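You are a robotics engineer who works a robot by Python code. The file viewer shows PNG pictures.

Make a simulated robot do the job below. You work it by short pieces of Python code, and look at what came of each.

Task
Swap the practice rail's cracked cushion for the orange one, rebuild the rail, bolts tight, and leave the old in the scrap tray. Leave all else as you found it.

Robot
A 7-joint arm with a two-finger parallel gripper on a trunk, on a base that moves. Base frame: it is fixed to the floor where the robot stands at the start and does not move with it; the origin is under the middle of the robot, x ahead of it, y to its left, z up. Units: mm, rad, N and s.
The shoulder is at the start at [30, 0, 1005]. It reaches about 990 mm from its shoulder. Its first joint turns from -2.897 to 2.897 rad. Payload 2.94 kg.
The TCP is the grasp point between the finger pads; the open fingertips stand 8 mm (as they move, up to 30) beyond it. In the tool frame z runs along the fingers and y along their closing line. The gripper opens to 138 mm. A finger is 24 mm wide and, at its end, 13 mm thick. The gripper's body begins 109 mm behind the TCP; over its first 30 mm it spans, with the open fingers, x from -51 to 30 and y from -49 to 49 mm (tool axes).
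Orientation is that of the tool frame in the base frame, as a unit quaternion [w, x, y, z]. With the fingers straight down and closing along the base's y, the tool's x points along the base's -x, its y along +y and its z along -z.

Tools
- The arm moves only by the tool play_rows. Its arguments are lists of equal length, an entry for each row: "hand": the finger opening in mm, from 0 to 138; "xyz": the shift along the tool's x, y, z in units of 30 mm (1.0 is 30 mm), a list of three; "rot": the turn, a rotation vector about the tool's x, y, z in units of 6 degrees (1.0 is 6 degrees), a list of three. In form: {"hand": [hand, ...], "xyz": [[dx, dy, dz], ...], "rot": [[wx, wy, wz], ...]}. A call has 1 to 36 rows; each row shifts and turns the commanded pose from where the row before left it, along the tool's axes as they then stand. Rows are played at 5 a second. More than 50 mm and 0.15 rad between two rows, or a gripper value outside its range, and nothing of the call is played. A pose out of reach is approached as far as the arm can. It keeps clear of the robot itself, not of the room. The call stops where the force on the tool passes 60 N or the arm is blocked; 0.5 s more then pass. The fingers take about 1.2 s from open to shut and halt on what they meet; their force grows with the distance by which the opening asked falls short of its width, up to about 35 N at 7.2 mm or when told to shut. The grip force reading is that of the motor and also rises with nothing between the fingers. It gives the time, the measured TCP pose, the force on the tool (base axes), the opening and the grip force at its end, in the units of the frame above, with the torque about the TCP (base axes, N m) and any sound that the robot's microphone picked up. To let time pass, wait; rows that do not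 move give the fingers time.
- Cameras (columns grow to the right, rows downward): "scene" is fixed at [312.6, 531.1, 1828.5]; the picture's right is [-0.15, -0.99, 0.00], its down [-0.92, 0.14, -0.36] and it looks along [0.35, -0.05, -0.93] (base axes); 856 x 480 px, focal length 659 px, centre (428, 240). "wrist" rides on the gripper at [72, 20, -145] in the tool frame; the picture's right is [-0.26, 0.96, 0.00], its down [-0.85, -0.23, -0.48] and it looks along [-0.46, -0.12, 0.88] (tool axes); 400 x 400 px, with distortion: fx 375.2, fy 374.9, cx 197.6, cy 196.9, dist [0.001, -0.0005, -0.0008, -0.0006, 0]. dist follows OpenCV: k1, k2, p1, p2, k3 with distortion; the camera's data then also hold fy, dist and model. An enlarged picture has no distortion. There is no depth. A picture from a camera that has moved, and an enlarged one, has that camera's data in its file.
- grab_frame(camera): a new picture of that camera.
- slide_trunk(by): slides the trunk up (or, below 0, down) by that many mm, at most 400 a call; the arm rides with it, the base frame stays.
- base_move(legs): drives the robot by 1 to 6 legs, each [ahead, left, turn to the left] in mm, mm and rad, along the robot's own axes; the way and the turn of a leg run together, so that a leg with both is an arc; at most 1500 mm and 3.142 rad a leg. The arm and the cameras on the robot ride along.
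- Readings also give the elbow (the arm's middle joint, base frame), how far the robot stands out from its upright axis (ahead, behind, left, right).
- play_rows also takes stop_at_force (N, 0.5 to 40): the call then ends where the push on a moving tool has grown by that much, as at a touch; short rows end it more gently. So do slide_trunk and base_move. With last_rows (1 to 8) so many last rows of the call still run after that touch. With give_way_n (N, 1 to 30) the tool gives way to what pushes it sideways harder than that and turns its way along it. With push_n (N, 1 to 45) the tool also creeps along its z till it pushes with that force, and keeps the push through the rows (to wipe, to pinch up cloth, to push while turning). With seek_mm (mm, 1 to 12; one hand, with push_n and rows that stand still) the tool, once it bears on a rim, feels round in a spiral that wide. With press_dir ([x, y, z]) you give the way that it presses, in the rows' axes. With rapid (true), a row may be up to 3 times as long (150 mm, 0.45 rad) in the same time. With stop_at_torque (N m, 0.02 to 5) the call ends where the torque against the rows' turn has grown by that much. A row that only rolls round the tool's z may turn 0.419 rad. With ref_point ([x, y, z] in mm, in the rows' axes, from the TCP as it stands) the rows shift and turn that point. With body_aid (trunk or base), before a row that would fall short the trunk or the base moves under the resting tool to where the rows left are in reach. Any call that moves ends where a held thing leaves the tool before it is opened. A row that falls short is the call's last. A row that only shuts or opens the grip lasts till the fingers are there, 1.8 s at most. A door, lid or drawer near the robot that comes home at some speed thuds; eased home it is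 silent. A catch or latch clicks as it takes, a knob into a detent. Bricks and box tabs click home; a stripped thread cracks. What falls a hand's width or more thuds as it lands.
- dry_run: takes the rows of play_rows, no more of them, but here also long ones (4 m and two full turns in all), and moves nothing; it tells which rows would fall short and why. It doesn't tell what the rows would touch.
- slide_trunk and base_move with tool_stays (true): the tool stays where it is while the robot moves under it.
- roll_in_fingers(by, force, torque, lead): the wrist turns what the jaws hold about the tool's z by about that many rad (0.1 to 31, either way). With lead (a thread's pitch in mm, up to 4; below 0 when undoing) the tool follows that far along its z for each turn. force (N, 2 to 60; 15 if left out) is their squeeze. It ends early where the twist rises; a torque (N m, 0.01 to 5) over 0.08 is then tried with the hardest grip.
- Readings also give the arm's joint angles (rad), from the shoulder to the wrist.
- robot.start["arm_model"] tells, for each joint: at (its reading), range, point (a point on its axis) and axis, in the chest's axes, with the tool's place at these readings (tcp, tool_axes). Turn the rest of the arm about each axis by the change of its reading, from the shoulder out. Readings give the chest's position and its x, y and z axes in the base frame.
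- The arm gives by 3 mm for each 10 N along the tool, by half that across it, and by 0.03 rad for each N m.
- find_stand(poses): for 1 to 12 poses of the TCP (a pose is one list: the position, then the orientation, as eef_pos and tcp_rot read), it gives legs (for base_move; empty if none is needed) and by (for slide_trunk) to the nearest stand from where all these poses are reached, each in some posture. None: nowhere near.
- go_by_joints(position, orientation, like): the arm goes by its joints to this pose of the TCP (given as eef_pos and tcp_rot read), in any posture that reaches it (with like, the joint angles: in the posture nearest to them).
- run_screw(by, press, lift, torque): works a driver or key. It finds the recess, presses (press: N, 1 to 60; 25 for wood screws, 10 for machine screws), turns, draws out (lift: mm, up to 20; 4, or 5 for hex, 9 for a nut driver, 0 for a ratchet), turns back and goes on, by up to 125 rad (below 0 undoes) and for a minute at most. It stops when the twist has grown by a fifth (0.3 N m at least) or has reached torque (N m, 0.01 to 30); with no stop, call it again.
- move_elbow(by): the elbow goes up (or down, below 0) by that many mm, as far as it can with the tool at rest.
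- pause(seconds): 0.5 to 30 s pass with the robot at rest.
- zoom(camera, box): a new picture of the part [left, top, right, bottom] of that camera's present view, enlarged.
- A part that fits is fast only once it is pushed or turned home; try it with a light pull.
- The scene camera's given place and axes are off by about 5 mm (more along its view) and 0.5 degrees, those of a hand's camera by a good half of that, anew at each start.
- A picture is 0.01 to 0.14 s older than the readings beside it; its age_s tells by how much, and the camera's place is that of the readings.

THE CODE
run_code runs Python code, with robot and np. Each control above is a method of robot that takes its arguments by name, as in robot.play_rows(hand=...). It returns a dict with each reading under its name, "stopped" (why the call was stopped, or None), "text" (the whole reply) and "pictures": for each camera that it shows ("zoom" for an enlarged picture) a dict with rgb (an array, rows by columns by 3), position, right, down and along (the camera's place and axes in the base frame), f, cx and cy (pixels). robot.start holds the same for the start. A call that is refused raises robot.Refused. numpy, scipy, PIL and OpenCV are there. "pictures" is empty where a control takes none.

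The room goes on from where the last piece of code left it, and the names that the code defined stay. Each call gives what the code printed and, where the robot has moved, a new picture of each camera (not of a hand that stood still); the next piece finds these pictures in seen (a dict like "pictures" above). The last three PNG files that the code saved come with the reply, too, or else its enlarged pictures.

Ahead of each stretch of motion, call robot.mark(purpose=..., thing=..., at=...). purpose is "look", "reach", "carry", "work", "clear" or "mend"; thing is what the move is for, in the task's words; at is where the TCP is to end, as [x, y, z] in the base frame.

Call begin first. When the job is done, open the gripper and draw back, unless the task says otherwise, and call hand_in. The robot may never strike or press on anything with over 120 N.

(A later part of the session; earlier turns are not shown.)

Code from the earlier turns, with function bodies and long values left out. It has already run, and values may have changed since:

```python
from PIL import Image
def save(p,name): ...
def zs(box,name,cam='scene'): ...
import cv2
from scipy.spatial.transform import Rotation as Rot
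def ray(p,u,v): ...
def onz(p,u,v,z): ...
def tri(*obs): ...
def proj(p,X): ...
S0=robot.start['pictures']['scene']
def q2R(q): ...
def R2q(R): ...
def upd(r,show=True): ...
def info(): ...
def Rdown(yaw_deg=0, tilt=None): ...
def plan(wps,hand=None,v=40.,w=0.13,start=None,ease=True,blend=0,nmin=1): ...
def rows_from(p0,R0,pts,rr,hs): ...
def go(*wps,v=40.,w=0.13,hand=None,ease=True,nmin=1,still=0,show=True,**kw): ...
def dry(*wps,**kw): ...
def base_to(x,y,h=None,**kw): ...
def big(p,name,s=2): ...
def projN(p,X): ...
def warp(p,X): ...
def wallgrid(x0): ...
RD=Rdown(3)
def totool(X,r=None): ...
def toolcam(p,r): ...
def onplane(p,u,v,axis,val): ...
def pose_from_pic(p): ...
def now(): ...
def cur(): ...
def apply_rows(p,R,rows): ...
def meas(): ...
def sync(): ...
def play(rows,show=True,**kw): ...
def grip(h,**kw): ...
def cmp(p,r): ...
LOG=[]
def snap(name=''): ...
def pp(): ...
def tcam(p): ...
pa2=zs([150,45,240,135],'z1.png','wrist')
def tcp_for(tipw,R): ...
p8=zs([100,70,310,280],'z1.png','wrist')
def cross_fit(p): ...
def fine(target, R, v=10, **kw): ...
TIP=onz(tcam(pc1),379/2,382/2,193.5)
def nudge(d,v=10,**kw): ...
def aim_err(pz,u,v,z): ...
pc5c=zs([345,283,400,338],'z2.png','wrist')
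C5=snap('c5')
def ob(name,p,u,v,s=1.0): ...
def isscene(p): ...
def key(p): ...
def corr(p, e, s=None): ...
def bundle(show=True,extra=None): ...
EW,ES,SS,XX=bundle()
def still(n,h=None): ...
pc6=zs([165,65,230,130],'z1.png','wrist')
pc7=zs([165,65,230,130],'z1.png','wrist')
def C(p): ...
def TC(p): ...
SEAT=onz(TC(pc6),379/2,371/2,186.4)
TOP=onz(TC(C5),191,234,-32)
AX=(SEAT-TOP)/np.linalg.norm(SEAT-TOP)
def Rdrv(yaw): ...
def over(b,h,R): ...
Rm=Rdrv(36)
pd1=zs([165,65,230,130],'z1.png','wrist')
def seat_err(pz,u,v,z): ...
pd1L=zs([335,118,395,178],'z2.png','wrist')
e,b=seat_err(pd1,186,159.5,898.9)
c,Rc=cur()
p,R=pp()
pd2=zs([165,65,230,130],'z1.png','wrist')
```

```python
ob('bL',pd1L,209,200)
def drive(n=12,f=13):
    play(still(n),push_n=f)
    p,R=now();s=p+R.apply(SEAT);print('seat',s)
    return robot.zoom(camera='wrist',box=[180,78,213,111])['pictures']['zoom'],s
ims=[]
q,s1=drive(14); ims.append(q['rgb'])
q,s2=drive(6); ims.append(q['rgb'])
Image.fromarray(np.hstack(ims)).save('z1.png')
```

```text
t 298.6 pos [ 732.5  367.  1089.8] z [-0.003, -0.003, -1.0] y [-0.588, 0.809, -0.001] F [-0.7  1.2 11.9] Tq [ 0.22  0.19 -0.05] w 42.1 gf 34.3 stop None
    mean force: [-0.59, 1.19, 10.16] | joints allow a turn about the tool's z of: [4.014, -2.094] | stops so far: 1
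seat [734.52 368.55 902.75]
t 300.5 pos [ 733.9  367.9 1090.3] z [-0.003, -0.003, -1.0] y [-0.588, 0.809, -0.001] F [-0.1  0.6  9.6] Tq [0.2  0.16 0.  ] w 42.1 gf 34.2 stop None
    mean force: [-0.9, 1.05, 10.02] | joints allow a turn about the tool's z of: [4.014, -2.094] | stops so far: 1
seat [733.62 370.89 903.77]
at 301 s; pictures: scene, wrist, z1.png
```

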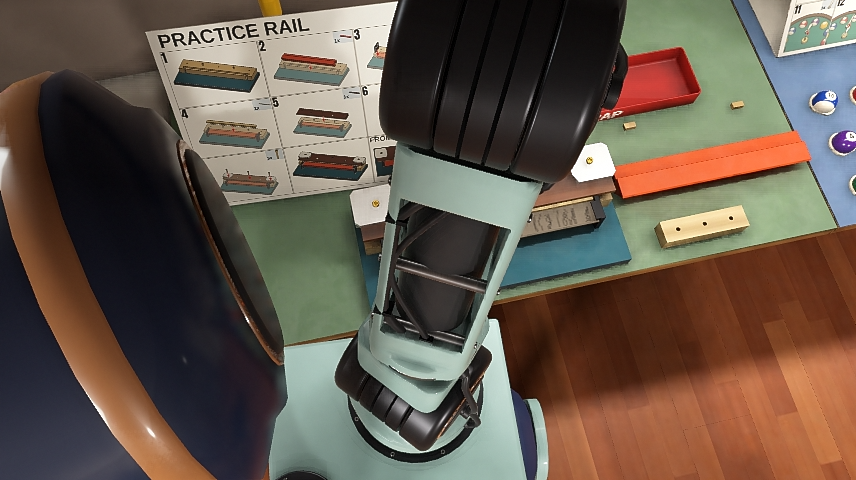

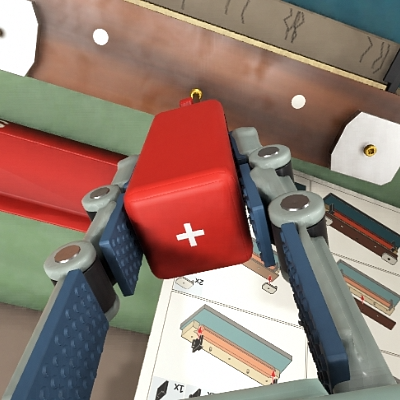

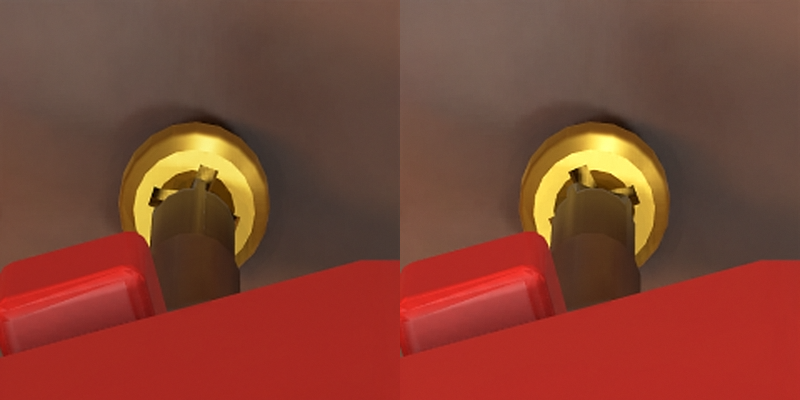

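```python
c,Rc=cur()
rows=plan([(c+[-0.9,1.1,0],Rc)],nmin=2)
for i in range(4): rows['hand'].append(0);rows['xyz'].append([0,0,0]);rows['rot'].append([0,0,0])
play(rows,push_n=13)
p,R=now();print('seat',p+R.apply(SEAT))
nudge([0,0,14],v=1.5)
p,R=pp();print('seat',p+R.apply(SEAT))
pd3=zs([165,65,230,130],'z1.png','wrist');big(pd3,'z1.png')
```

```text
t 305.7 pos [ 732.   368.2 1090.7] z [0.002, -0.006, -1.0] y [-0.589, 0.808, -0.006] F [-0.1  0.7  9.7] Tq [ 0.21 -0.01 -0.02] w 42.1 gf 34.1 stop None
    mean force: [-0.06, 0.86, 9.35] | joints allow a turn about the tool's z of: [4.014, -2.094] | stops so far: 1
seat [733.61 369.87 903.14]
t 308.6 pos [ 731.   368.2 1099.4] z [-0.004, -0.008, -1.0] y [-0.591, 0.806, -0.004] F [ 0.1  0.2 -3.8] Tq [ 0.04  0.01 -0.02] w 42.1 gf 34.6 stop None
    joints allow a turn about the tool's z of: [4.014, -2.094] | stops so far: 1
true [ 731.79  367.74 1099.  ] z [-0.0029, -0.0079, -1.0] yaw 36.15 | err [ 0.62 -0.05 -4.56] [-0.0033, 0.0025, 0.0005]
seat [733.79 369.22 912.57]
at 309 s; pictures: scene, wrist, z1.png
```

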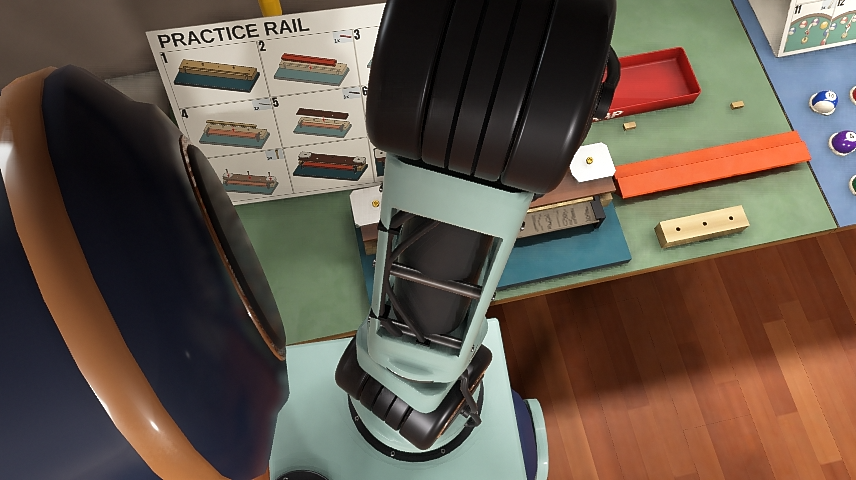

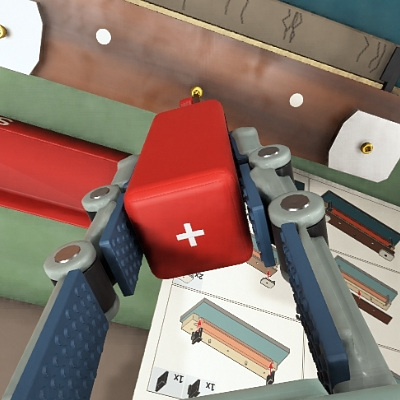

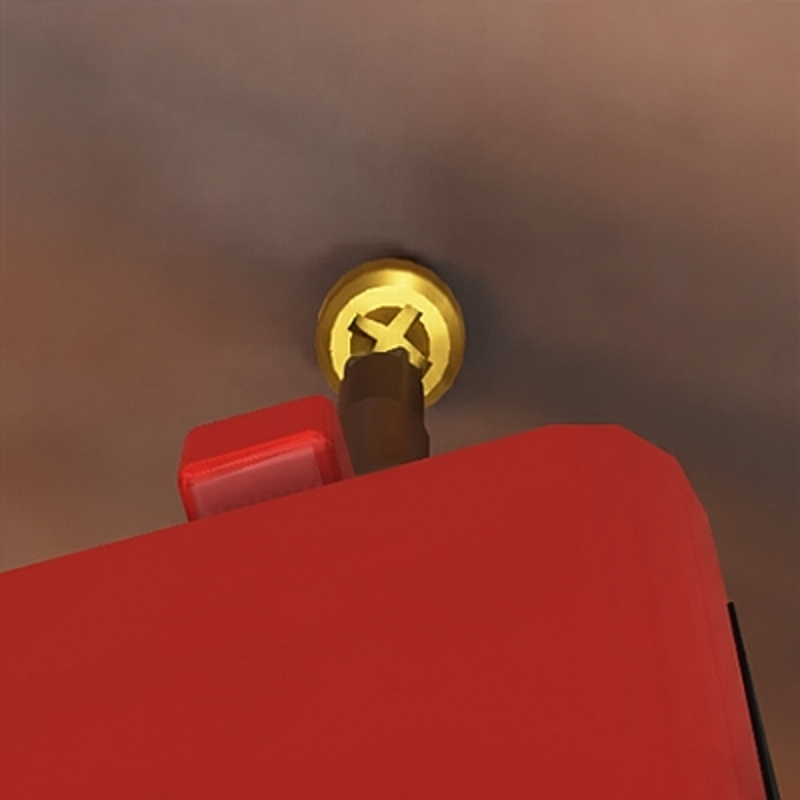

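```python
SEAT=onz(TC(pc6),384/2,370/2,186.4)
sync()
Rl=Rdrv(3)
robot.mark(purpose='reach',thing='left bolt',at=over(XX['bL'],14,Rl).tolist())
c,Rc=cur()
go((c+[0,8,28],Rc),(over(XX['bL'],32,Rl)+[0,-15,0],Rl),(over(XX['bL'],14,Rl),Rl),v=30,still=1)
p,R=pp();print('seat',p+R.apply(SEAT))
pe1=zs([165,65,230,130],'z1.png','wrist');big(pe1,'z1.png')
pe1m=zs([0,105,60,165],'z2.png','wrist')
```

```text
t 310.9 pos [ 721.5  538.4 1110.2] z [-0.01, -0.0, -1.0] y [-0.05, 0.999, 0.0] F [ 0.4 -0.4 -2.5] Tq [-0.01 -0.02  0.  ] w 42.1 gf 34.3 stop None
    joints allow a turn about the tool's z of: [2.967, -2.967] | stops so far: 1
true [ 719.68  537.83 1108.5 ] z [-0.0096, 0.0007, -1.0] yaw 2.72 | err [-0.83 -0.28  1.17] [-0.0004, 0.0005, -0.0049]
seat [721.64 539.38 922.07]
at 311 s; pictures: scene, wrist, z1.png, z2.png
```

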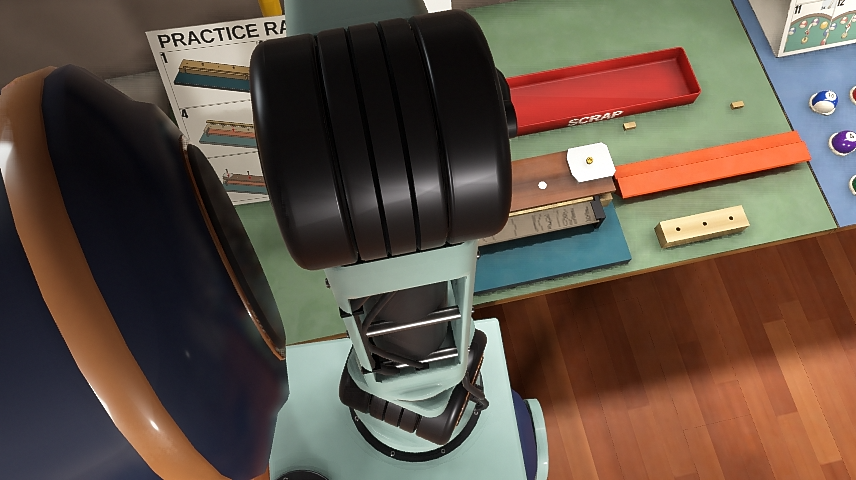

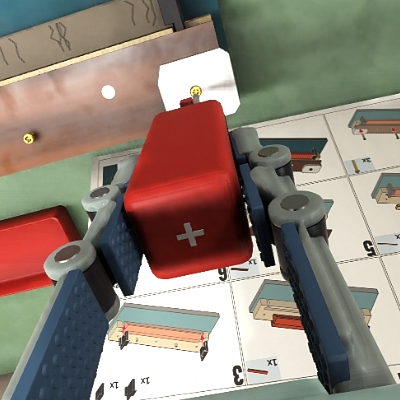

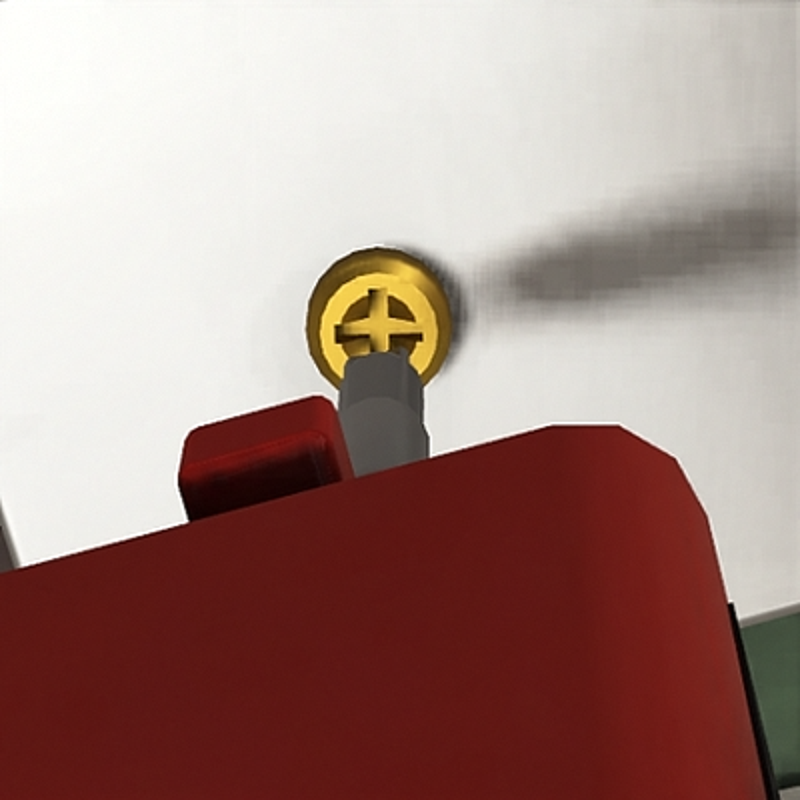

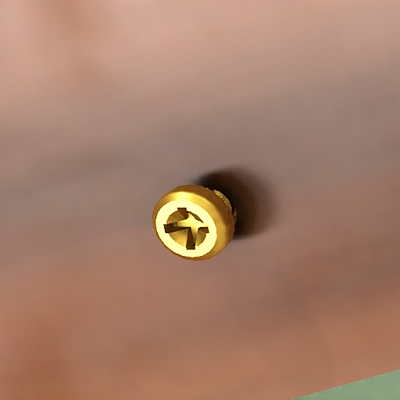

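```python
ob('bL',pe1,189.5,166)
e,b=seat_err(pe1,189.5,166,906.9);print(e,b)
robot.mark(purpose='work',thing='left bolt',at=(cur()[0]+e).tolist())
c,Rc=cur()
go((c+[e[0],e[1],-5],Rc),(c+[e[0],e[1],e[2]-3],Rc),v=3,stop_at_force=4)
p,R=pp();print('seat',p+R.apply(SEAT))
pe2=zs([165,65,230,130],'z1.png','wrist');big(pe2,'z1.png')
```

```text
[  0.54  -0.6  -15.17] [722.18 538.78 906.9 ]
t 312.9 pos [ 723.3  538.5 1094.2] z [-0.01, 0.002, -1.0] y [-0.05, 0.999, 0.002] F [-0.5  0.7 -2.7] Tq [0.05 0.02 0.02] w 42.1 gf 34.2 stop stopped in row 8: the force on the tool changed by as much as was asked; the commanded pose now lies on the row's line, as far along as the tool got
    joints allow a turn about the tool's z of: [2.967, -2.967] | stops so far: 1 | stopped in row 8: the force on the tool changed by as much as was asked; the commanded pose now lies on the row's line, as far along as the tool got
true [ 720.79  538.97 1093.85] z [-0.0109, 0.0038, -0.9999] yaw 2.71 | err [0. 0. 0.] [0.0, 0.0, 0.0]
seat [722.49 541.11 907.43]
at 313 s; pictures: scene, wrist, z1.png
```

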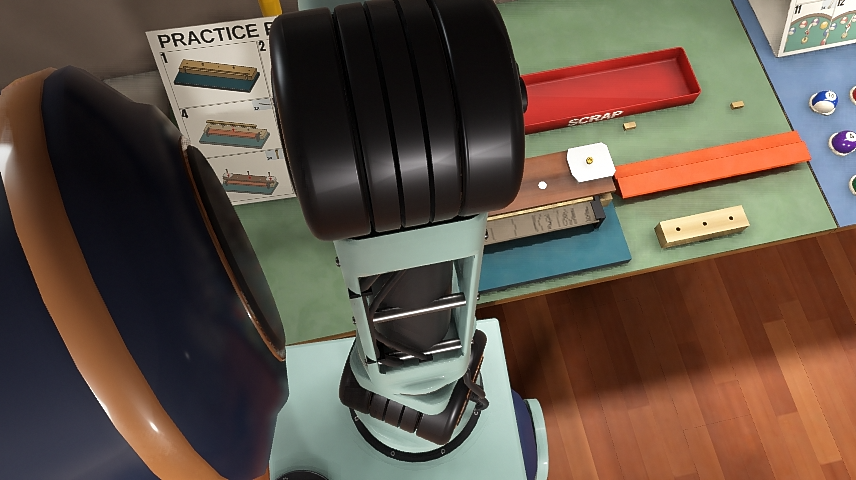

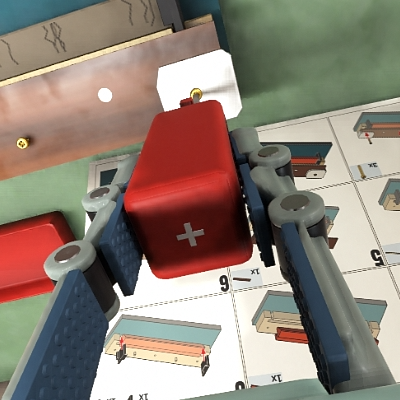

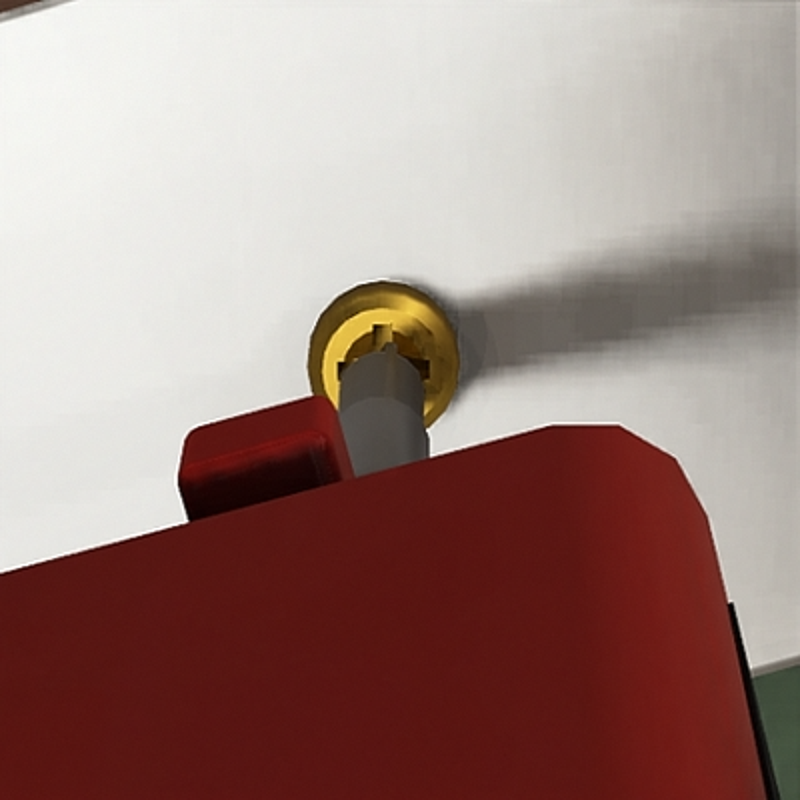

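```python
ims=[]
q,s1=drive(20); ims.append(q['rgb'])
q,s2=drive(5); ims.append(q['rgb'])
if s2[2]>910.3:
    c,Rc=cur(); nudge([0,0,16],v=4)
p,R=pp();print('seat',p+R.apply(SEAT))
ims.append(robot.zoom(camera='wrist',box=[180,78,213,111])['pictures']['zoom']['rgb'])
Image.fromarray(np.hstack(ims)).save('z1.png')
```

```text
t 317.1 pos [ 721.1  537.7 1095.2] z [-0.006, -0.002, -1.0] y [-0.048, 0.999, -0.002] F [-1.1  0.1 12.9] Tq [-0.06  0.05 -0.03] w 42.1 gf 34.3 stop None
    mean force: [-0.25, 0.03, 9.92] | joints allow a turn about the tool's z of: [2.967, -2.967] | stops so far: 1
seat [722.82 540.66 909.76]
t 318.7 pos [ 721.7  537.2 1098.7] z [-0.008, -0.002, -1.0] y [-0.048, 0.999, -0.002] F [-0.3  0.4 11.6] Tq [-0.01  0.07  0.  ] w 42.1 gf 34.1 stop None
    mean force: [-0.42, -0.05, 11.93] | joints allow a turn about the tool's z of: [2.967, -2.967] | stops so far: 1
seat [721.84 539.34 910.87]
t 320.5 pos [ 722.9  539.4 1109.7] z [-0.01, 0.002, -1.0] y [-0.048, 0.999, 0.002] F [-0.8  0.7 -3.2] Tq [ 0.02  0.05 -0.01] w 42.1 gf 34.3 stop None
    joints allow a turn about the tool's z of: [2.967, -2.967] | stops so far: 1
true [ 721.51  539.61 1107.9 ] z [-0.0095, 0.0009, -1.0] yaw 2.76 | err [ 1.65  1.74 -5.48] [0.0001, -0.0003, 0.0003]
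seat [723.49 541.19 921.48]
at 321 s; pictures: scene, wrist, z1.png
```

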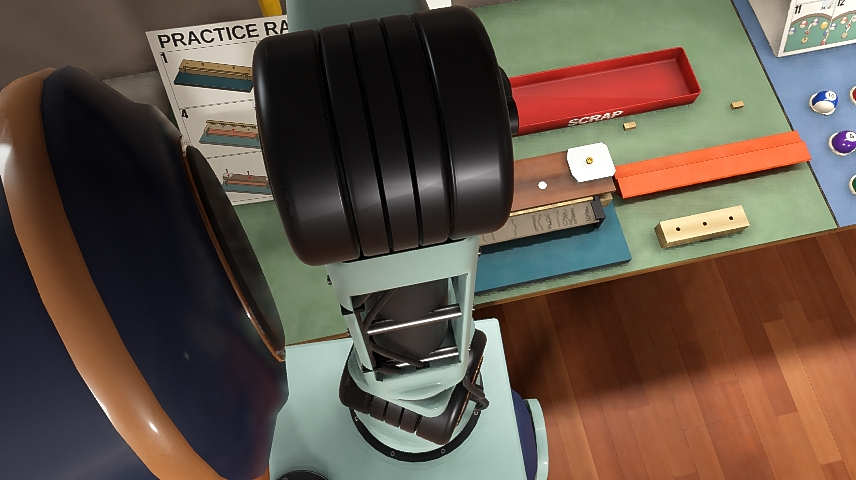

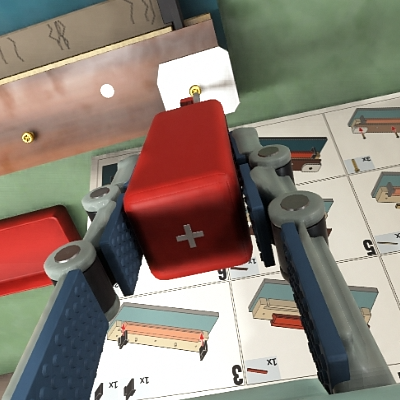

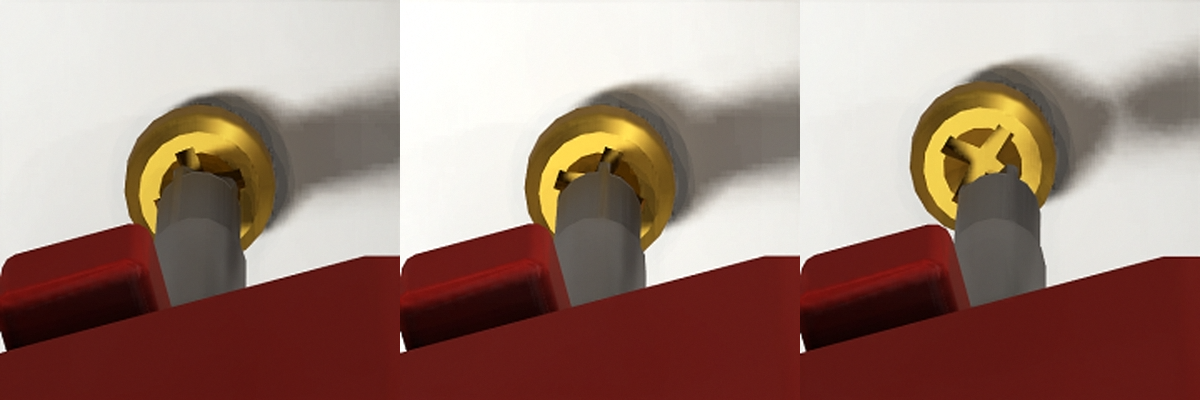

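```python
pe3=zs([165,65,230,130],'z1.png','wrist')
Image.fromarray(np.hstack([pe1['rgb'],pe3['rgb']])).resize((1600,800),Image.BICUBIC).save('z1.png')
def gold_fit(p,thr=40):
    im=p['rgb'].astype(float); g=np.minimum(im[...,0],im[...,1]*1.25)-im[...,2]
    m=((g>thr)&(im[...,1]>0.55*im[...,0])).astype(np.uint8); n,lab,st,cen=cv2.connectedComponentsWithStats(m)
    k=1+np.argmax(st[1:,4]); cs,_=cv2.findContours((lab==k).astype(np.uint8),cv2.RETR_EXTERNAL,cv2.CHAIN_APPROX_NONE)
    hull=cv2.convexHull(max(cs,key=len))[:,0]; return hull,st[k]
for q in (pe1,pe3): print(gold_fit(q)[1])
```

```text
[ 153  125   73   69 3435]
[ 149  122   73   74 3373]
at 321 s; pictures: z1.png
```

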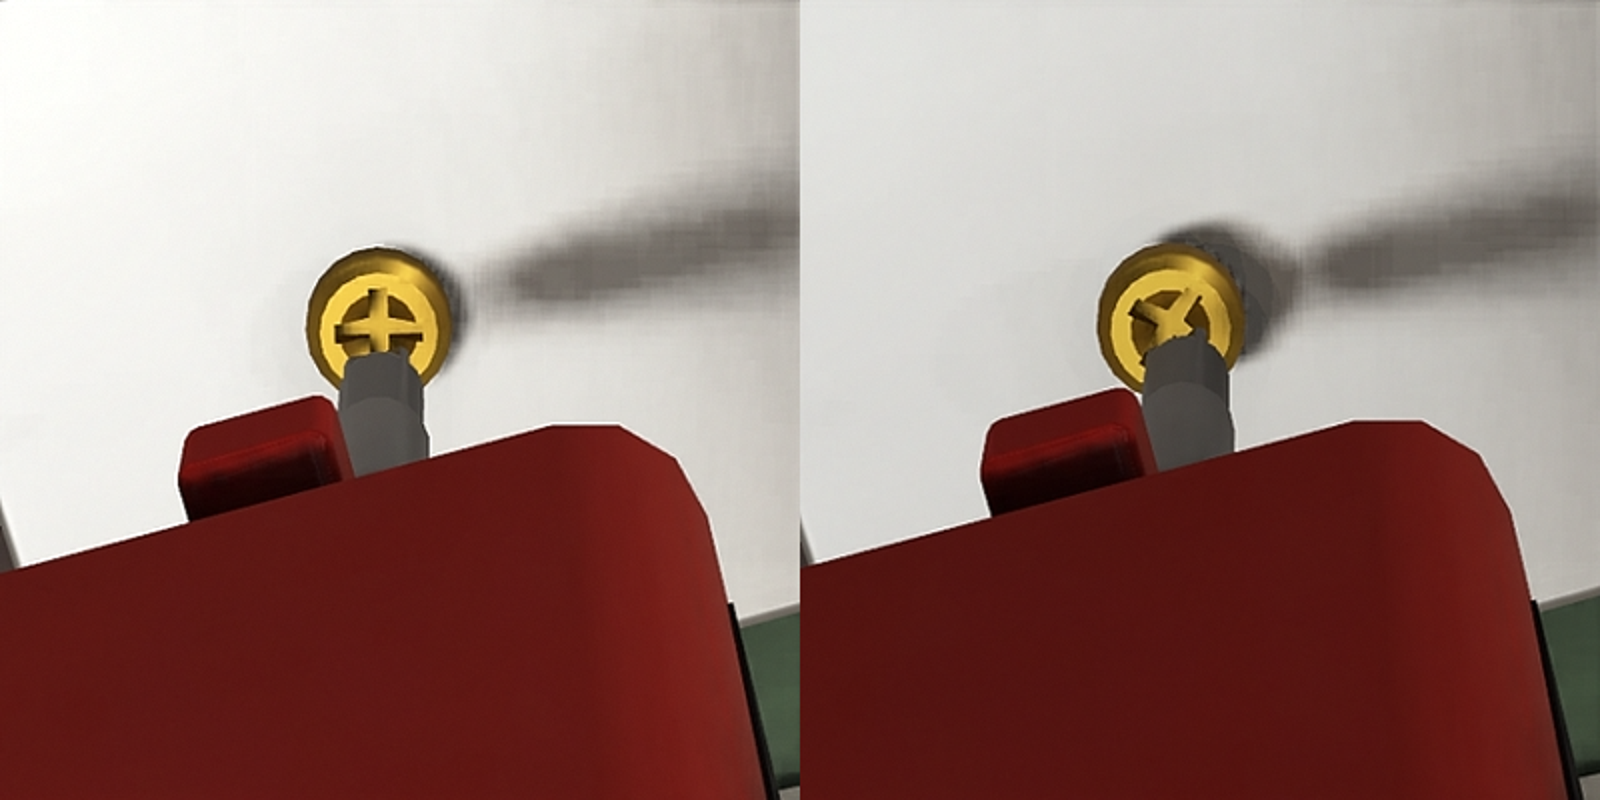

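```python
SEAT=onz(TC(pc6),388/2,359/2,186.4); E3=snap('e3'); TOP=onz(TC(E3),190,235.5,-32.5); AX=(SEAT-TOP)/np.linalg.norm(SEAT-TOP); print(SEAT,TOP,AX)
HH=np.array([1045.6,748.0,895.])
Rh=Rdrv(3); sync()
tgt=over(HH,22,Rh); print(tgt)
robot.mark(purpose='carry',thing='electric driver',at=tgt.tolist())
c,Rc=cur()
go((c+[8,0,50],Rh),([800,545,1250],Rh),([895,580,1298],Rh),([980,660,1294],Rh),([999,730,1240],Rh),([1028,744,1165],Rh),(tgt,Rh),still=2)
p,R=pp();print('seat',p+R.apply(SEAT))
pf1=zs([165,65,230,130],'z1.png','wrist');big(pf1,'z1.png')
```

```text
[ -3.13   1.72 186.4 ] [ -2.03   0.8  -32.5 ] [-0.01  0.    1.  ]
[1043.46  746.95 1103.42]
t 325.2 pos [1043.7  746.4 1105.8] z [-0.004, -0.002, -1.0] y [-0.056, 0.998, -0.002] F [-0.4  0.9 -3. ] Tq [ 0.06  0.01 -0.01] w 42.1 gf 34.3 stop None
    mean force: [-0.07, 0.01, -3.51] | joints allow a turn about the tool's z of: [2.793, -3.491] | stops so far: 1
true [1043.75  746.28 1105.48] z [-0.0035, -0.0022, -1.0] yaw 3.01 | err [ 0.29 -0.67  2.06] [0.0022, -0.0013, 0.0002]
seat [1046.13  747.75  919.07]
at 325 s; pictures: scene, wrist, z1.png
```

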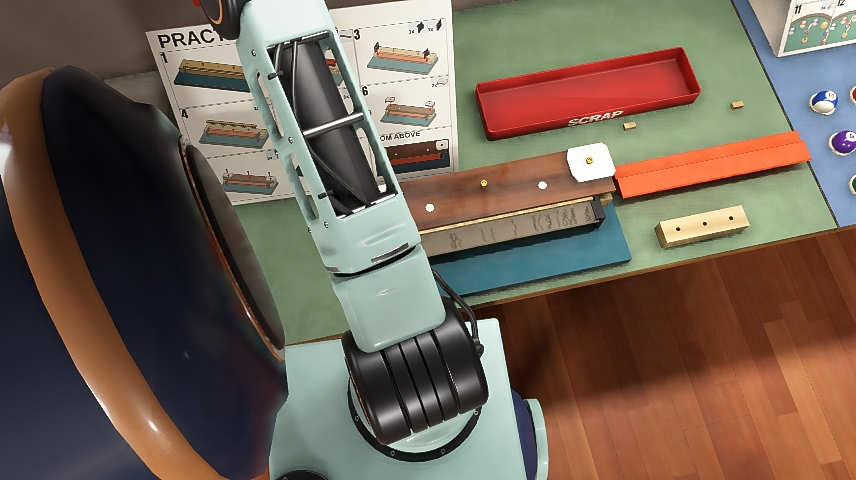

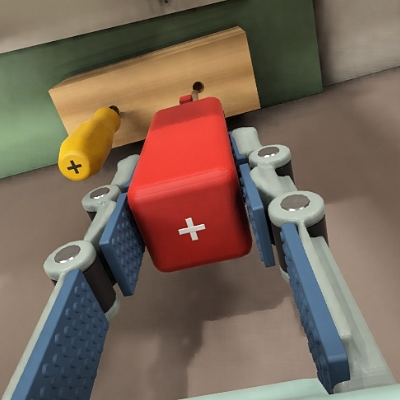

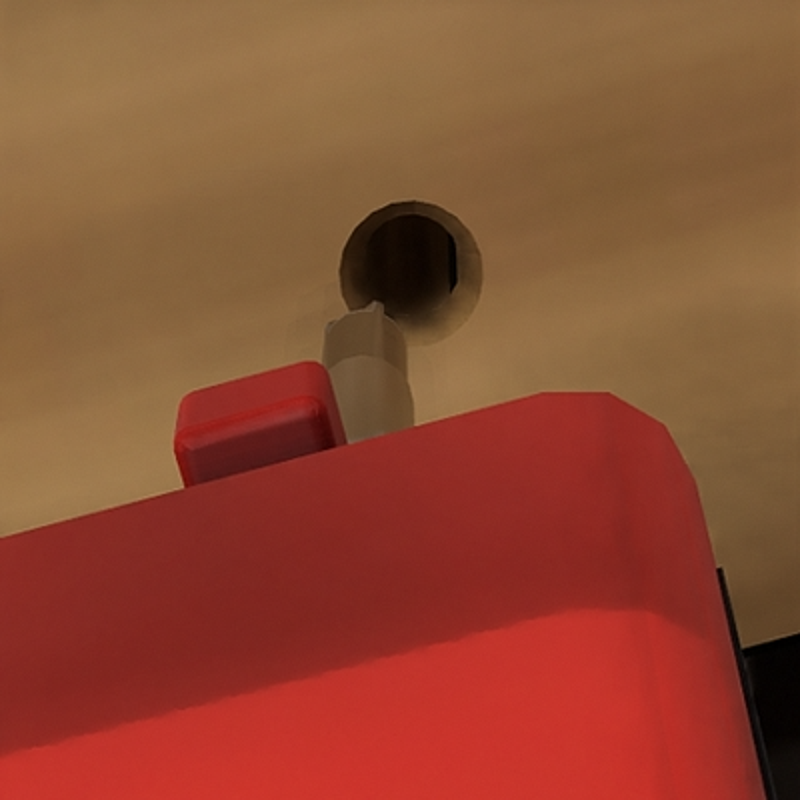

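```python
F1=snap('f1')
pyel=zs([45,135,105,195],'z2.png','wrist')
sc=robot.grab_frame(camera='scene')['pictures']['scene']
a=cv2.cvtColor(S0['rgb'][20:170,340:455],cv2.COLOR_RGB2GRAY).astype(np.float32);b=cv2.cvtColor(sc['rgb'][20:170,340:455],cv2.COLOR_RGB2GRAY).astype(np.float32)
print('sheet shift px',cv2.phaseCorrelate(a[:,40:],b[:,40:]))
print('yel',onz(C(F1),74,167,1017.5),XX['yel'], onz(C(LOG[1][1]),70,167,1017.5))
p9=zs([100,70,310,280],'z1.png','wrist')
Image.fromarray(np.hstack([p8['rgb'],p9['rgb']])).resize((1600,800),Image.BICUBIC).save('z1.png')
print('hole',onz(C(pf1),411/2,272/2,893))
```

```text
sheet shift px ((0.4475346504586213, 0.08379157203741272), 0.8360588371276856)
yel [1055.05  662.02 1017.5 ] [1054.66  661.27 1017.5 ] [1054.46  660.92 1017.5 ]
hole [1045.92  749.35  893.  ]
at 325 s; pictures: z2.png, z1.png
```

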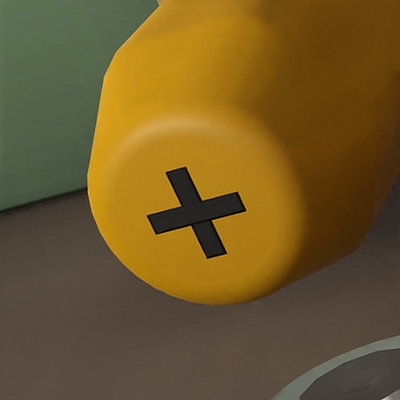

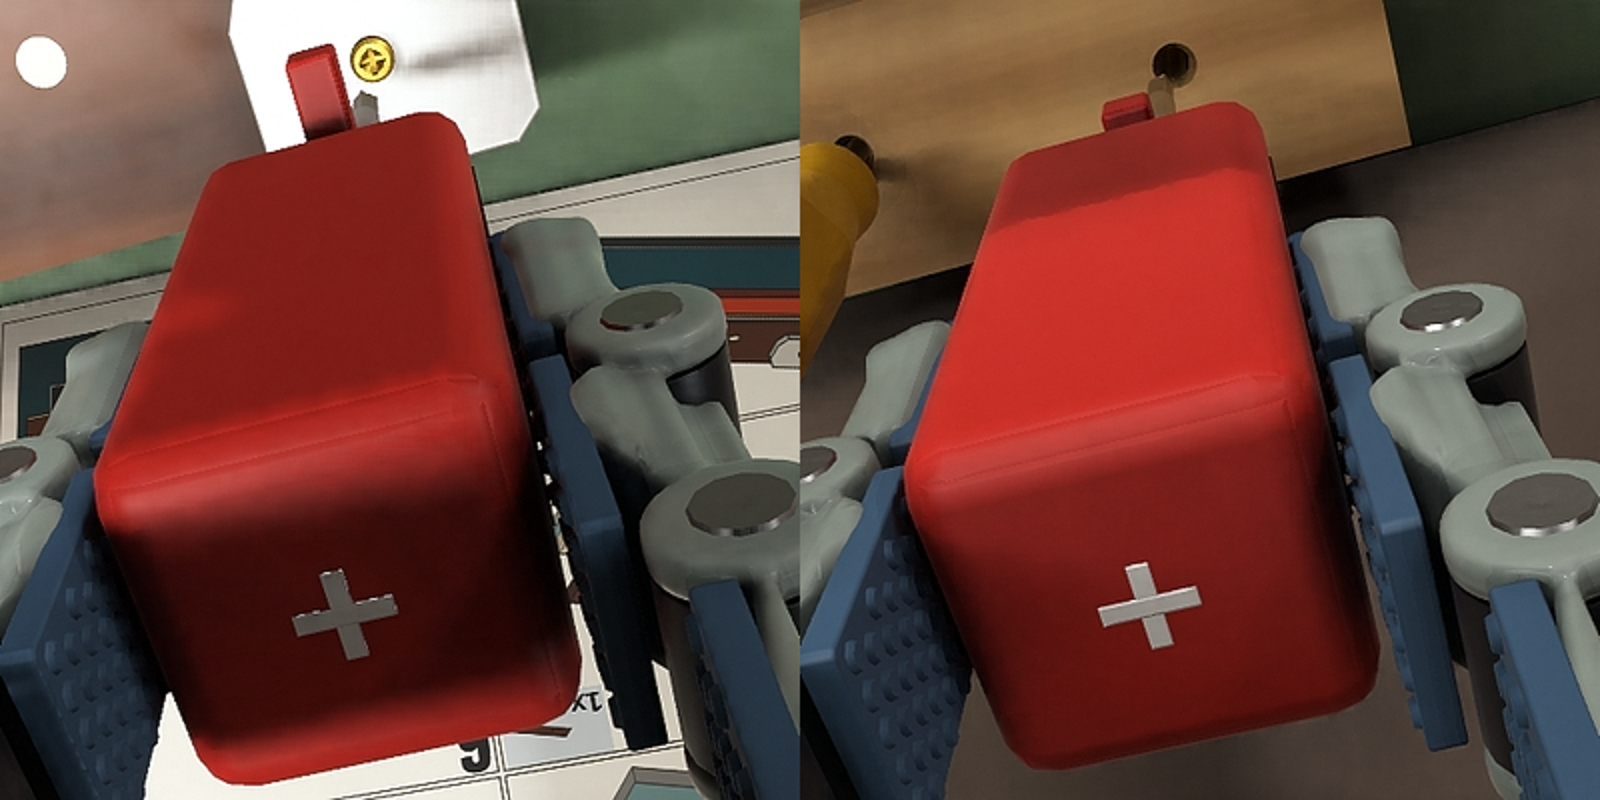

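```python
SEAT=onz(TC(pc6),365/2,320/2,189); TOP=onz(TC(p9),349/2,606/2,-30); AX=(SEAT-TOP)/np.linalg.norm(SEAT-TOP); print(SEAT,TOP,AX)
e,b=seat_err(pf1,411/2,272/2,893);print(e,b)
Rh=Rdrv(3); sync()
robot.mark(purpose='carry',thing='electric driver',at=over(b,-62,Rh).tolist())
go((over(b,11,Rh),Rh),(over(b,-10,Rh),Rh),(over(b,-70,Rh),Rh),v=5,stop_at_force=5)
p,R=pp();print('seat',p+R.apply(SEAT))
```

```text
[ -0.64   0.67 189.  ] [ -1.17   1.62 -30.  ] [ 0. -0.  1.]
[  2.23   2.79 -23.48] [1045.92  749.35  893.  ]
t 329.8 pos [1044.   747.7 1021.6] z [0.004, 0.0, -1.0] y [-0.054, 0.999, -0.0] F [ 0.  -0.4 -2. ] Tq [-0.01  0.01  0.01] w 42.1 gf 34.5 stop stopped in row 21: the force on the tool changed by as much as was asked; the commanded pose now lies on the row's line, as far along as the tool got
    joints allow a turn about the tool's z of: [2.793, -3.665] | stops so far: 1 | stopped in row 21: the force on the tool changed by as much as was asked; the commanded pose now lies on the row's line, as far along as the tool got
true [1042.91  748.36 1021.47] z [0.0031, 0.0031, -1.0] yaw 3.02 | err [0. 0. 0.] [0.0, 0.0, 0.0]
seat [1044.09  749.65  832.48]
at 330 s; pictures: scene, wrist
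```

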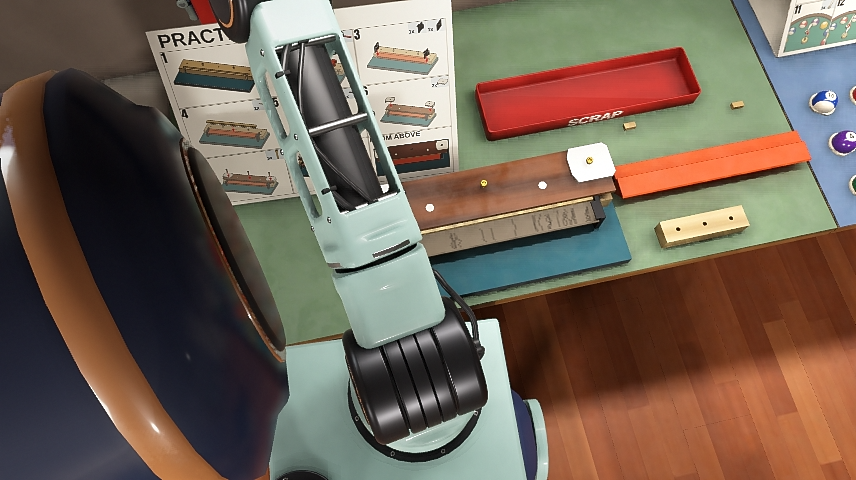

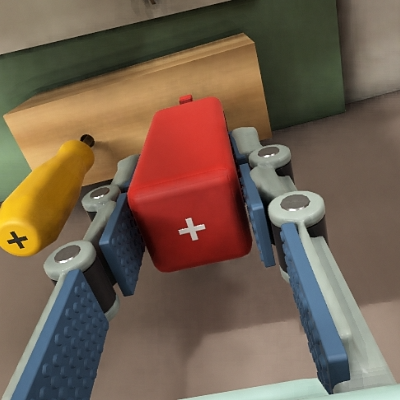

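```python
DRVPUT=now()
robot.mark(purpose='clear',thing='electric driver',at=[1043,748,1100])
grip(60)
c,Rc=cur()
go((c+[0,0,75],RD,62),v=25)
G0=snap('g0')
robot.mark(purpose='reach',thing='left bolt',at=[722,540,975])
go(([1000,725,1150],RD,55),([900,650,1165],RD,40),([765,562,1060],RD,26),([722.3,539.7,975],RD,24),still=1)
pp();G1=snap('g1')
pg1=zs([130,60,270,200],'z1.png','wrist');big(pg1,'z1.png')
Image.fromarray(G0['rgb']).save('z2.png')
```

```text
t 330.6 pos [1043.7  748.  1021. ] z [0.004, 0.0, -1.0] y [-0.054, 0.999, -0.0] F [-0.1  0.2 -0.5] Tq [-0.01  0.02  0.  ] w 60.4 gf 0.1 stop None
    mean force: [0.01, 0.02, -0.57] | joints allow a turn about the tool's z of: [2.793, -3.665] | stops so far: 1
t 332.2 pos [1045.8  747.3 1096.6] z [-0.002, -0.004, -1.0] y [-0.054, 0.999, -0.004] F [-0.4  0.2 -0.2] Tq [0.02 0.02 0.03] w 61.5 gf 0.1 stop None
    joints allow a turn about the tool's z of: [2.793, -3.491] | stops so far: 1
t 335.5 pos [723.  536.  974.4] z [0.004, -0.002, -1.0] y [-0.056, 0.998, -0.002] F [-0.3  0.  -0.2] Tq [ 0.01 -0.01  0.  ] w 24.5 gf 0.1 stop None
    joints allow a turn about the tool's z of: [4.189, -4.014] | stops so far: 1
true [723.   535.92 974.5 ] z [-0.0002, -0.0008, -1.0] yaw 3.28 | err [ 0.7  -3.78 -0.5 ] [-0.0008, 0.0002, 0.005]
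at 336 s; pictures: scene, wrist, z1.png, z2.png
```

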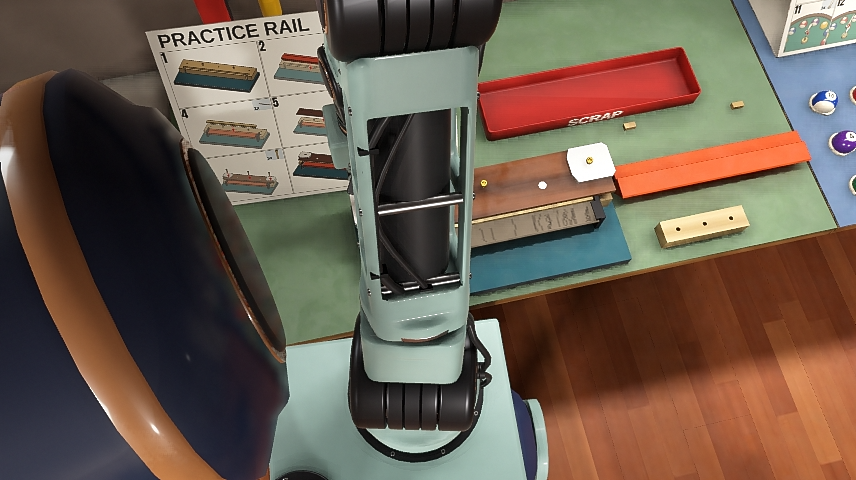

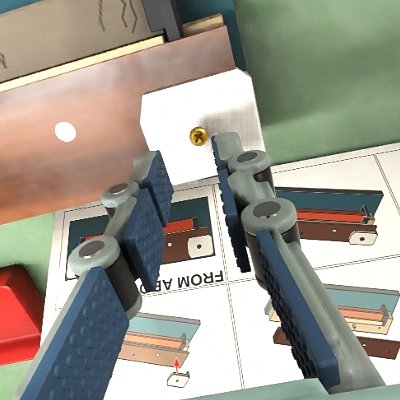

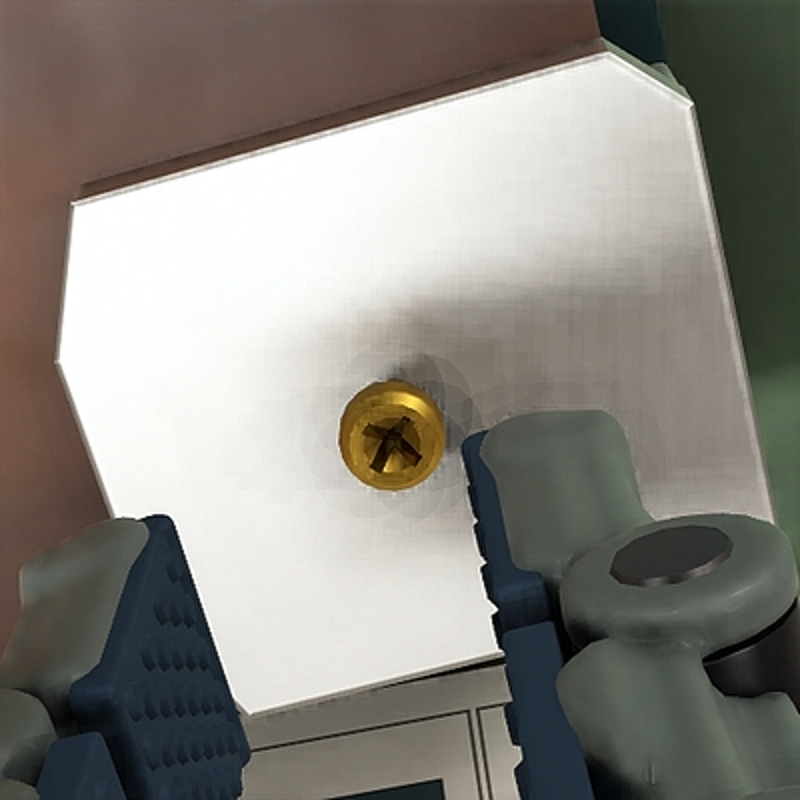

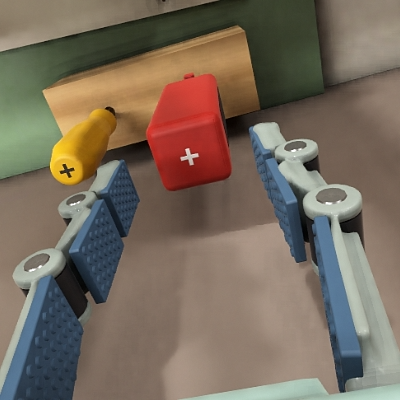

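```python
t=TC(pg1)
for n,(u,v) in dict(Lnear=(168,517),Lfar=(249,765),Rnear=(464,437),Lroot=(100,712)).items():
    print(n,[onz(t,u/2,v/2,z) for z in (22,26,30)])
print('Lroot',onplane(t,50,356,0,12))
for n,(u,v) in dict(lA=(607,53),lB=(74,202),lC=(58,362),lF=(692,103),lE=(247,714)).items():
    ob(n,pg1,u/2,v/2); print(n,onz(C(pg1),u/2,v/2,903))
ob('lB',pa2,71.5,60.5);ob('lC',pa2,61,143.5);ob('lF',pa2,374,9.5);ob('lB',pc5c,313.5,32.5);ob('lC',pc5c,210,52.5)
ob('bL2',pg1,196,220);ob('bL2',pe3,185,163.5)
EW,ES,SS,XX=bundle()
print(onz(C(pg1),196,220,911.5))
```

```text
Lnear [array([ 12.74, -11.33,  22.  ]), array([ 11.33, -12.16,  26.  ]), array([  9.93, -12.99,  30.  ])]
Lfar [array([-11.28, -11.46,  22.  ]), array([-13.26, -12.29,  26.  ]), array([-15.24, -13.12,  30.  ])]
Rnear [array([13.24, 14.03, 22.  ]), array([11.85, 13.81, 26.  ]), array([10.46, 13.59, 30.  ])]
Lroot [array([ -3.  , -22.49,  22.  ]), array([ -4.78, -23.59,  26.  ]), array([ -6.56, -24.69,  30.  ])]
Lroot [ 12.   -13.24 -11.64]
lA [690.85 568.   903.  ]
lB [694.43 513.62 903.  ]
lC [710.  507.6 903. ]
lF [697.15 575.43 903.  ]
lE [753.6  517.44 903.  ]
wrist [ 2.99 -0.55  0.08 -0.48  1.88 -6.76] [0.81 1.48 2.55 1.74 1.85 1.29]
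scene [ 4.59  2.76 -0.94 -4.01  4.56 -6.84] [4.09 4.78 3.15 4.66 3.81 1.85]
bL [722.5  539.82 907.01] [0.49 0.53 2.96]
bL2 [722.78 539.85 909.33] [1.88 0.68 6.37]
bM [733.81 369.86 899.1 ] [0.5  0.49 2.96]
bR [745.26 200.22 906.5 ] [0.96 0.63 4.15]
bR2 [744.16 200.86 915.8 ] [0.64 0.52 4.19]
blkFL [613.81  91.05 849.42] [0.5  0.64 3.24]
h1 [633.17  67.51 850.29] [0.53 0.74 3.27]
h2 [636.84  22.2  849.51] [0.98 1.22 3.43]
hh [1046.11  748.07  891.29] [1.31 0.82 4.69]
lB [694.26 513.16 903.24] [0.5  0.53 2.96]
lC [709.59 507.15 903.36] [0.49 0.53 2.96]
lF [696.77 574.83 903.89] [0.84 0.64 4.81]
plFLt [569.   569.34 839.97] [1.25 0.77 3.39]
plFRb [598.12 150.55 821.82] [0.47 0.53 3.08]
plFRt [597.7  150.33 841.16] [0.47 0.54 3.05]
rA [716.93 169.21 908.03] [0.54 0.55 4.34]
rB [713.34 223.05 907.35] [0.52 0.59 4.2 ]
rC [727.53 230.88 906.97] [0.53 0.56 3.94]
rD [757.94 233.02 903.77] [ 2.64  0.61 10.59]
rE [775.13 227.24 897.65] [ 3.4   0.55 11.67]
rF [724.2 162.6 907.5] [0.57 0.58 4.37]
red [1045.05  747.62 1048.14] [1.31 0.68 3.52]
shBL [789.18 816.5  824.6 ] [1.81 1.3  5.18]
shTL [ 938.72  815.06 1089.24] [1.15 0.66 3.56]
yel [1054.54  661.34 1017.59] [1.68 1.18 3.98]
rms 0.3586333630622664 []
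station rms [0.22 0.43 0.12 0.33 0.24 0.29]
[722.13 540.44 911.5 ]
at 336 s; pictures: none, as the robot has not moved
```

```python
FC=np.array([0,1.0,0]); FT=26.5
b=onz(C(pg1),196,220,911.5)
tg=np.array([b[0],b[1],904.8+FT])-RD.apply(FC); print(tg)
robot.mark(purpose='reach',thing='left bolt',at=tg.tolist())
sync()
go((tg+[0,0,14],RD,22),v=20)
go((tg,RD,20),v=4,stop_at_force=3)
pp()
pg2=zs([150,110,250,210],'z1.png','wrist');big(pg2,'z1.png')
```

```text
[722.18 539.44 931.3 ]
t 336.7 pos [722.5 540.3 945.9] z [0.0, -0.002, -1.0] y [-0.052, 0.999, -0.002] F [ 0.4  0.2 -0.3] Tq [ 0.01 -0.02  0.01] w 22.1 gf 0.1 stop None
    joints allow a turn about the tool's z of: [4.189, -4.189] | stops so far: 1
t 338.0 pos [722.3 541.7 931.7] z [0.0, -0.002, -1.0] y [-0.052, 0.999, -0.002] F [ 0.2 -0.3  0.6] Tq [ 0.01 -0.02  0.03] w 19.9 gf 0.0 stop None
    joints allow a turn about the tool's z of: [4.189, -4.189] | stops so far: 1
true [722.13 542.78 931.26] z [0.0006, -0.0008, -1.0] yaw 2.93 | err [-0.05  3.34 -0.04] [-0.0008, -0.0006, -0.0012]
at 338 s; pictures: scene, wrist, z1.png
```

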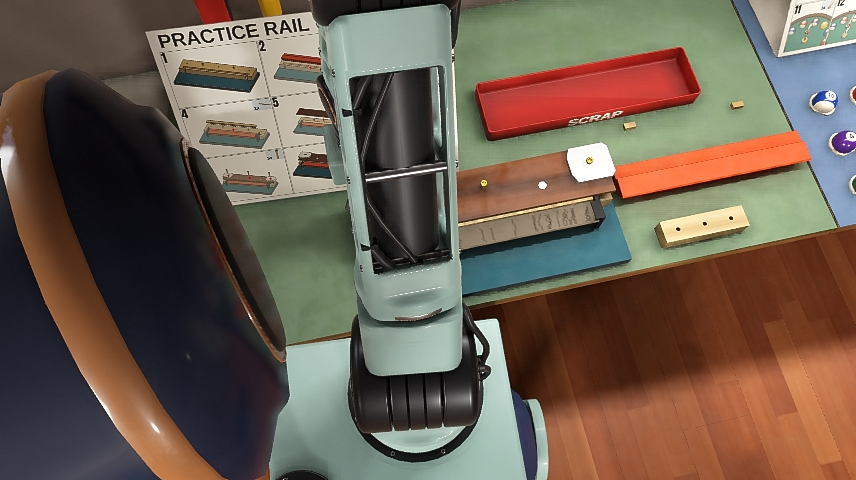

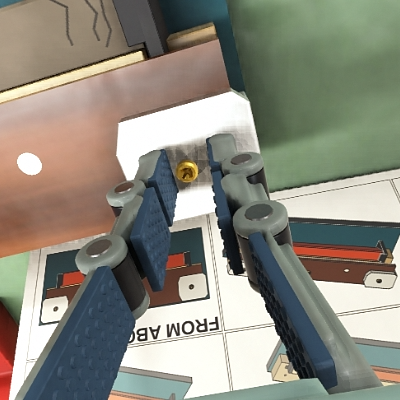

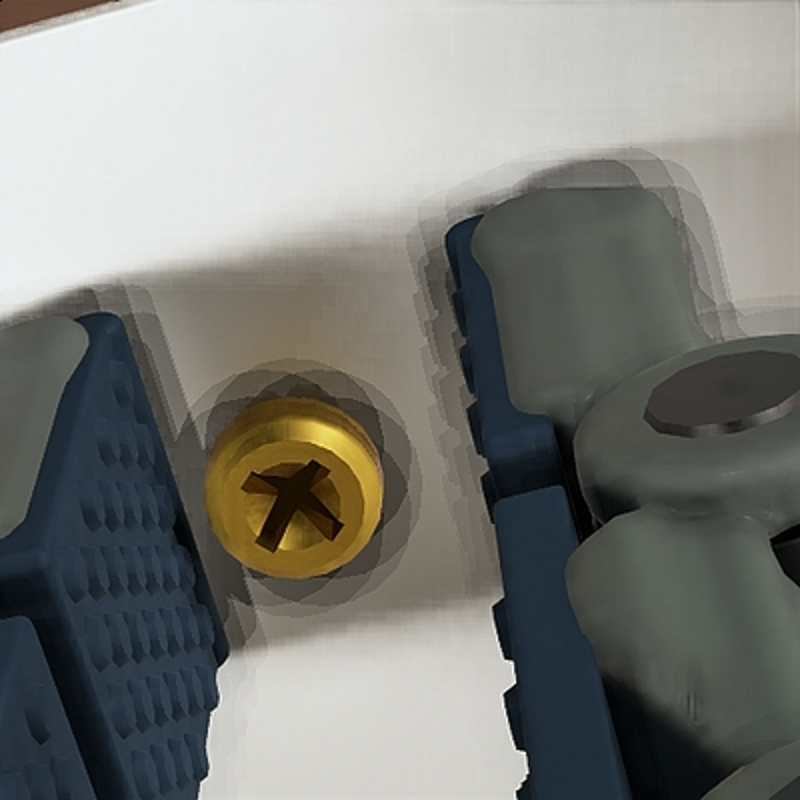

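```python
def intool(pz,u,v,zw):
    p,R=pose_from_pic(pz); return R.inv().apply(onz(C(pz),u,v,zw)-p)
bt=intool(pg2,147,252,911.5); print(bt)
d=cur()[1].apply([bt[0],bt[1]-FC[1],0]); print(d)
c,Rc=cur()
go((c+d,Rc,16),v=10)
grip(4)
pp()
robot.mark(purpose='carry',thing='left bolt',at=(cur()[0]+[0,0,35]).tolist())
nudge([0,0,34],v=5,stop_at_force=6)
pp()
pg3=zs([150,110,250,210],'z1.png','wrist');big(pg3,'z1.png')
```

```text
[-0.74 -1.66 19.76]
[ 0.88 -2.62  0.  ]
t 338.4 pos [724.2 538.2 930.9] z [0.0, 0.0, -1.0] y [-0.052, 0.999, 0.0] F [ 0.   0.1 -0.4] Tq [0.02 0.   0.03] w 15.8 gf 0.2 stop None
    joints allow a turn about the tool's z of: [4.189, -4.189] | stops so far: 1
t 339.1 pos [724.  538.6 930.9] z [0.0, -0.002, -1.0] y [-0.042, 0.999, -0.002] F [0.  1.4 0.2] Tq [ 0.01  0.   -0.03] w 11.0 gf 27.1 stop None
    mean force: [0.01, -0.07, 0.09] | joints allow a turn about the tool's z of: [4.189, -4.189] | stops so far: 1
true [724.51 538.85 931.08] z [0.0001, 0.0013, -1.0] yaw 2.43 | err [ 1.45  2.03 -0.22] [0.0013, -0.0001, -0.0099]
t 341.2 pos [725.7 539.9 964.2] z [0.0, -0.002, -1.0] y [-0.042, 0.999, -0.002] F [ 1.   0.1 -0.6] Tq [-0.02  0.    0.01] w 11.0 gf 26.5 stop None
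    joints allow a turn about the tool's z of: [4.014, -4.189] | stops so far: 1
true [723.32 538.37 965.2 ] z [0.0001, 0.0005, -1.0] yaw 2.46 | err [ 0.26  1.54 -0.1 ] [0.0005, -0.0001, -0.0095]
at 341 s; pictures: scene, wrist, z1.png
```

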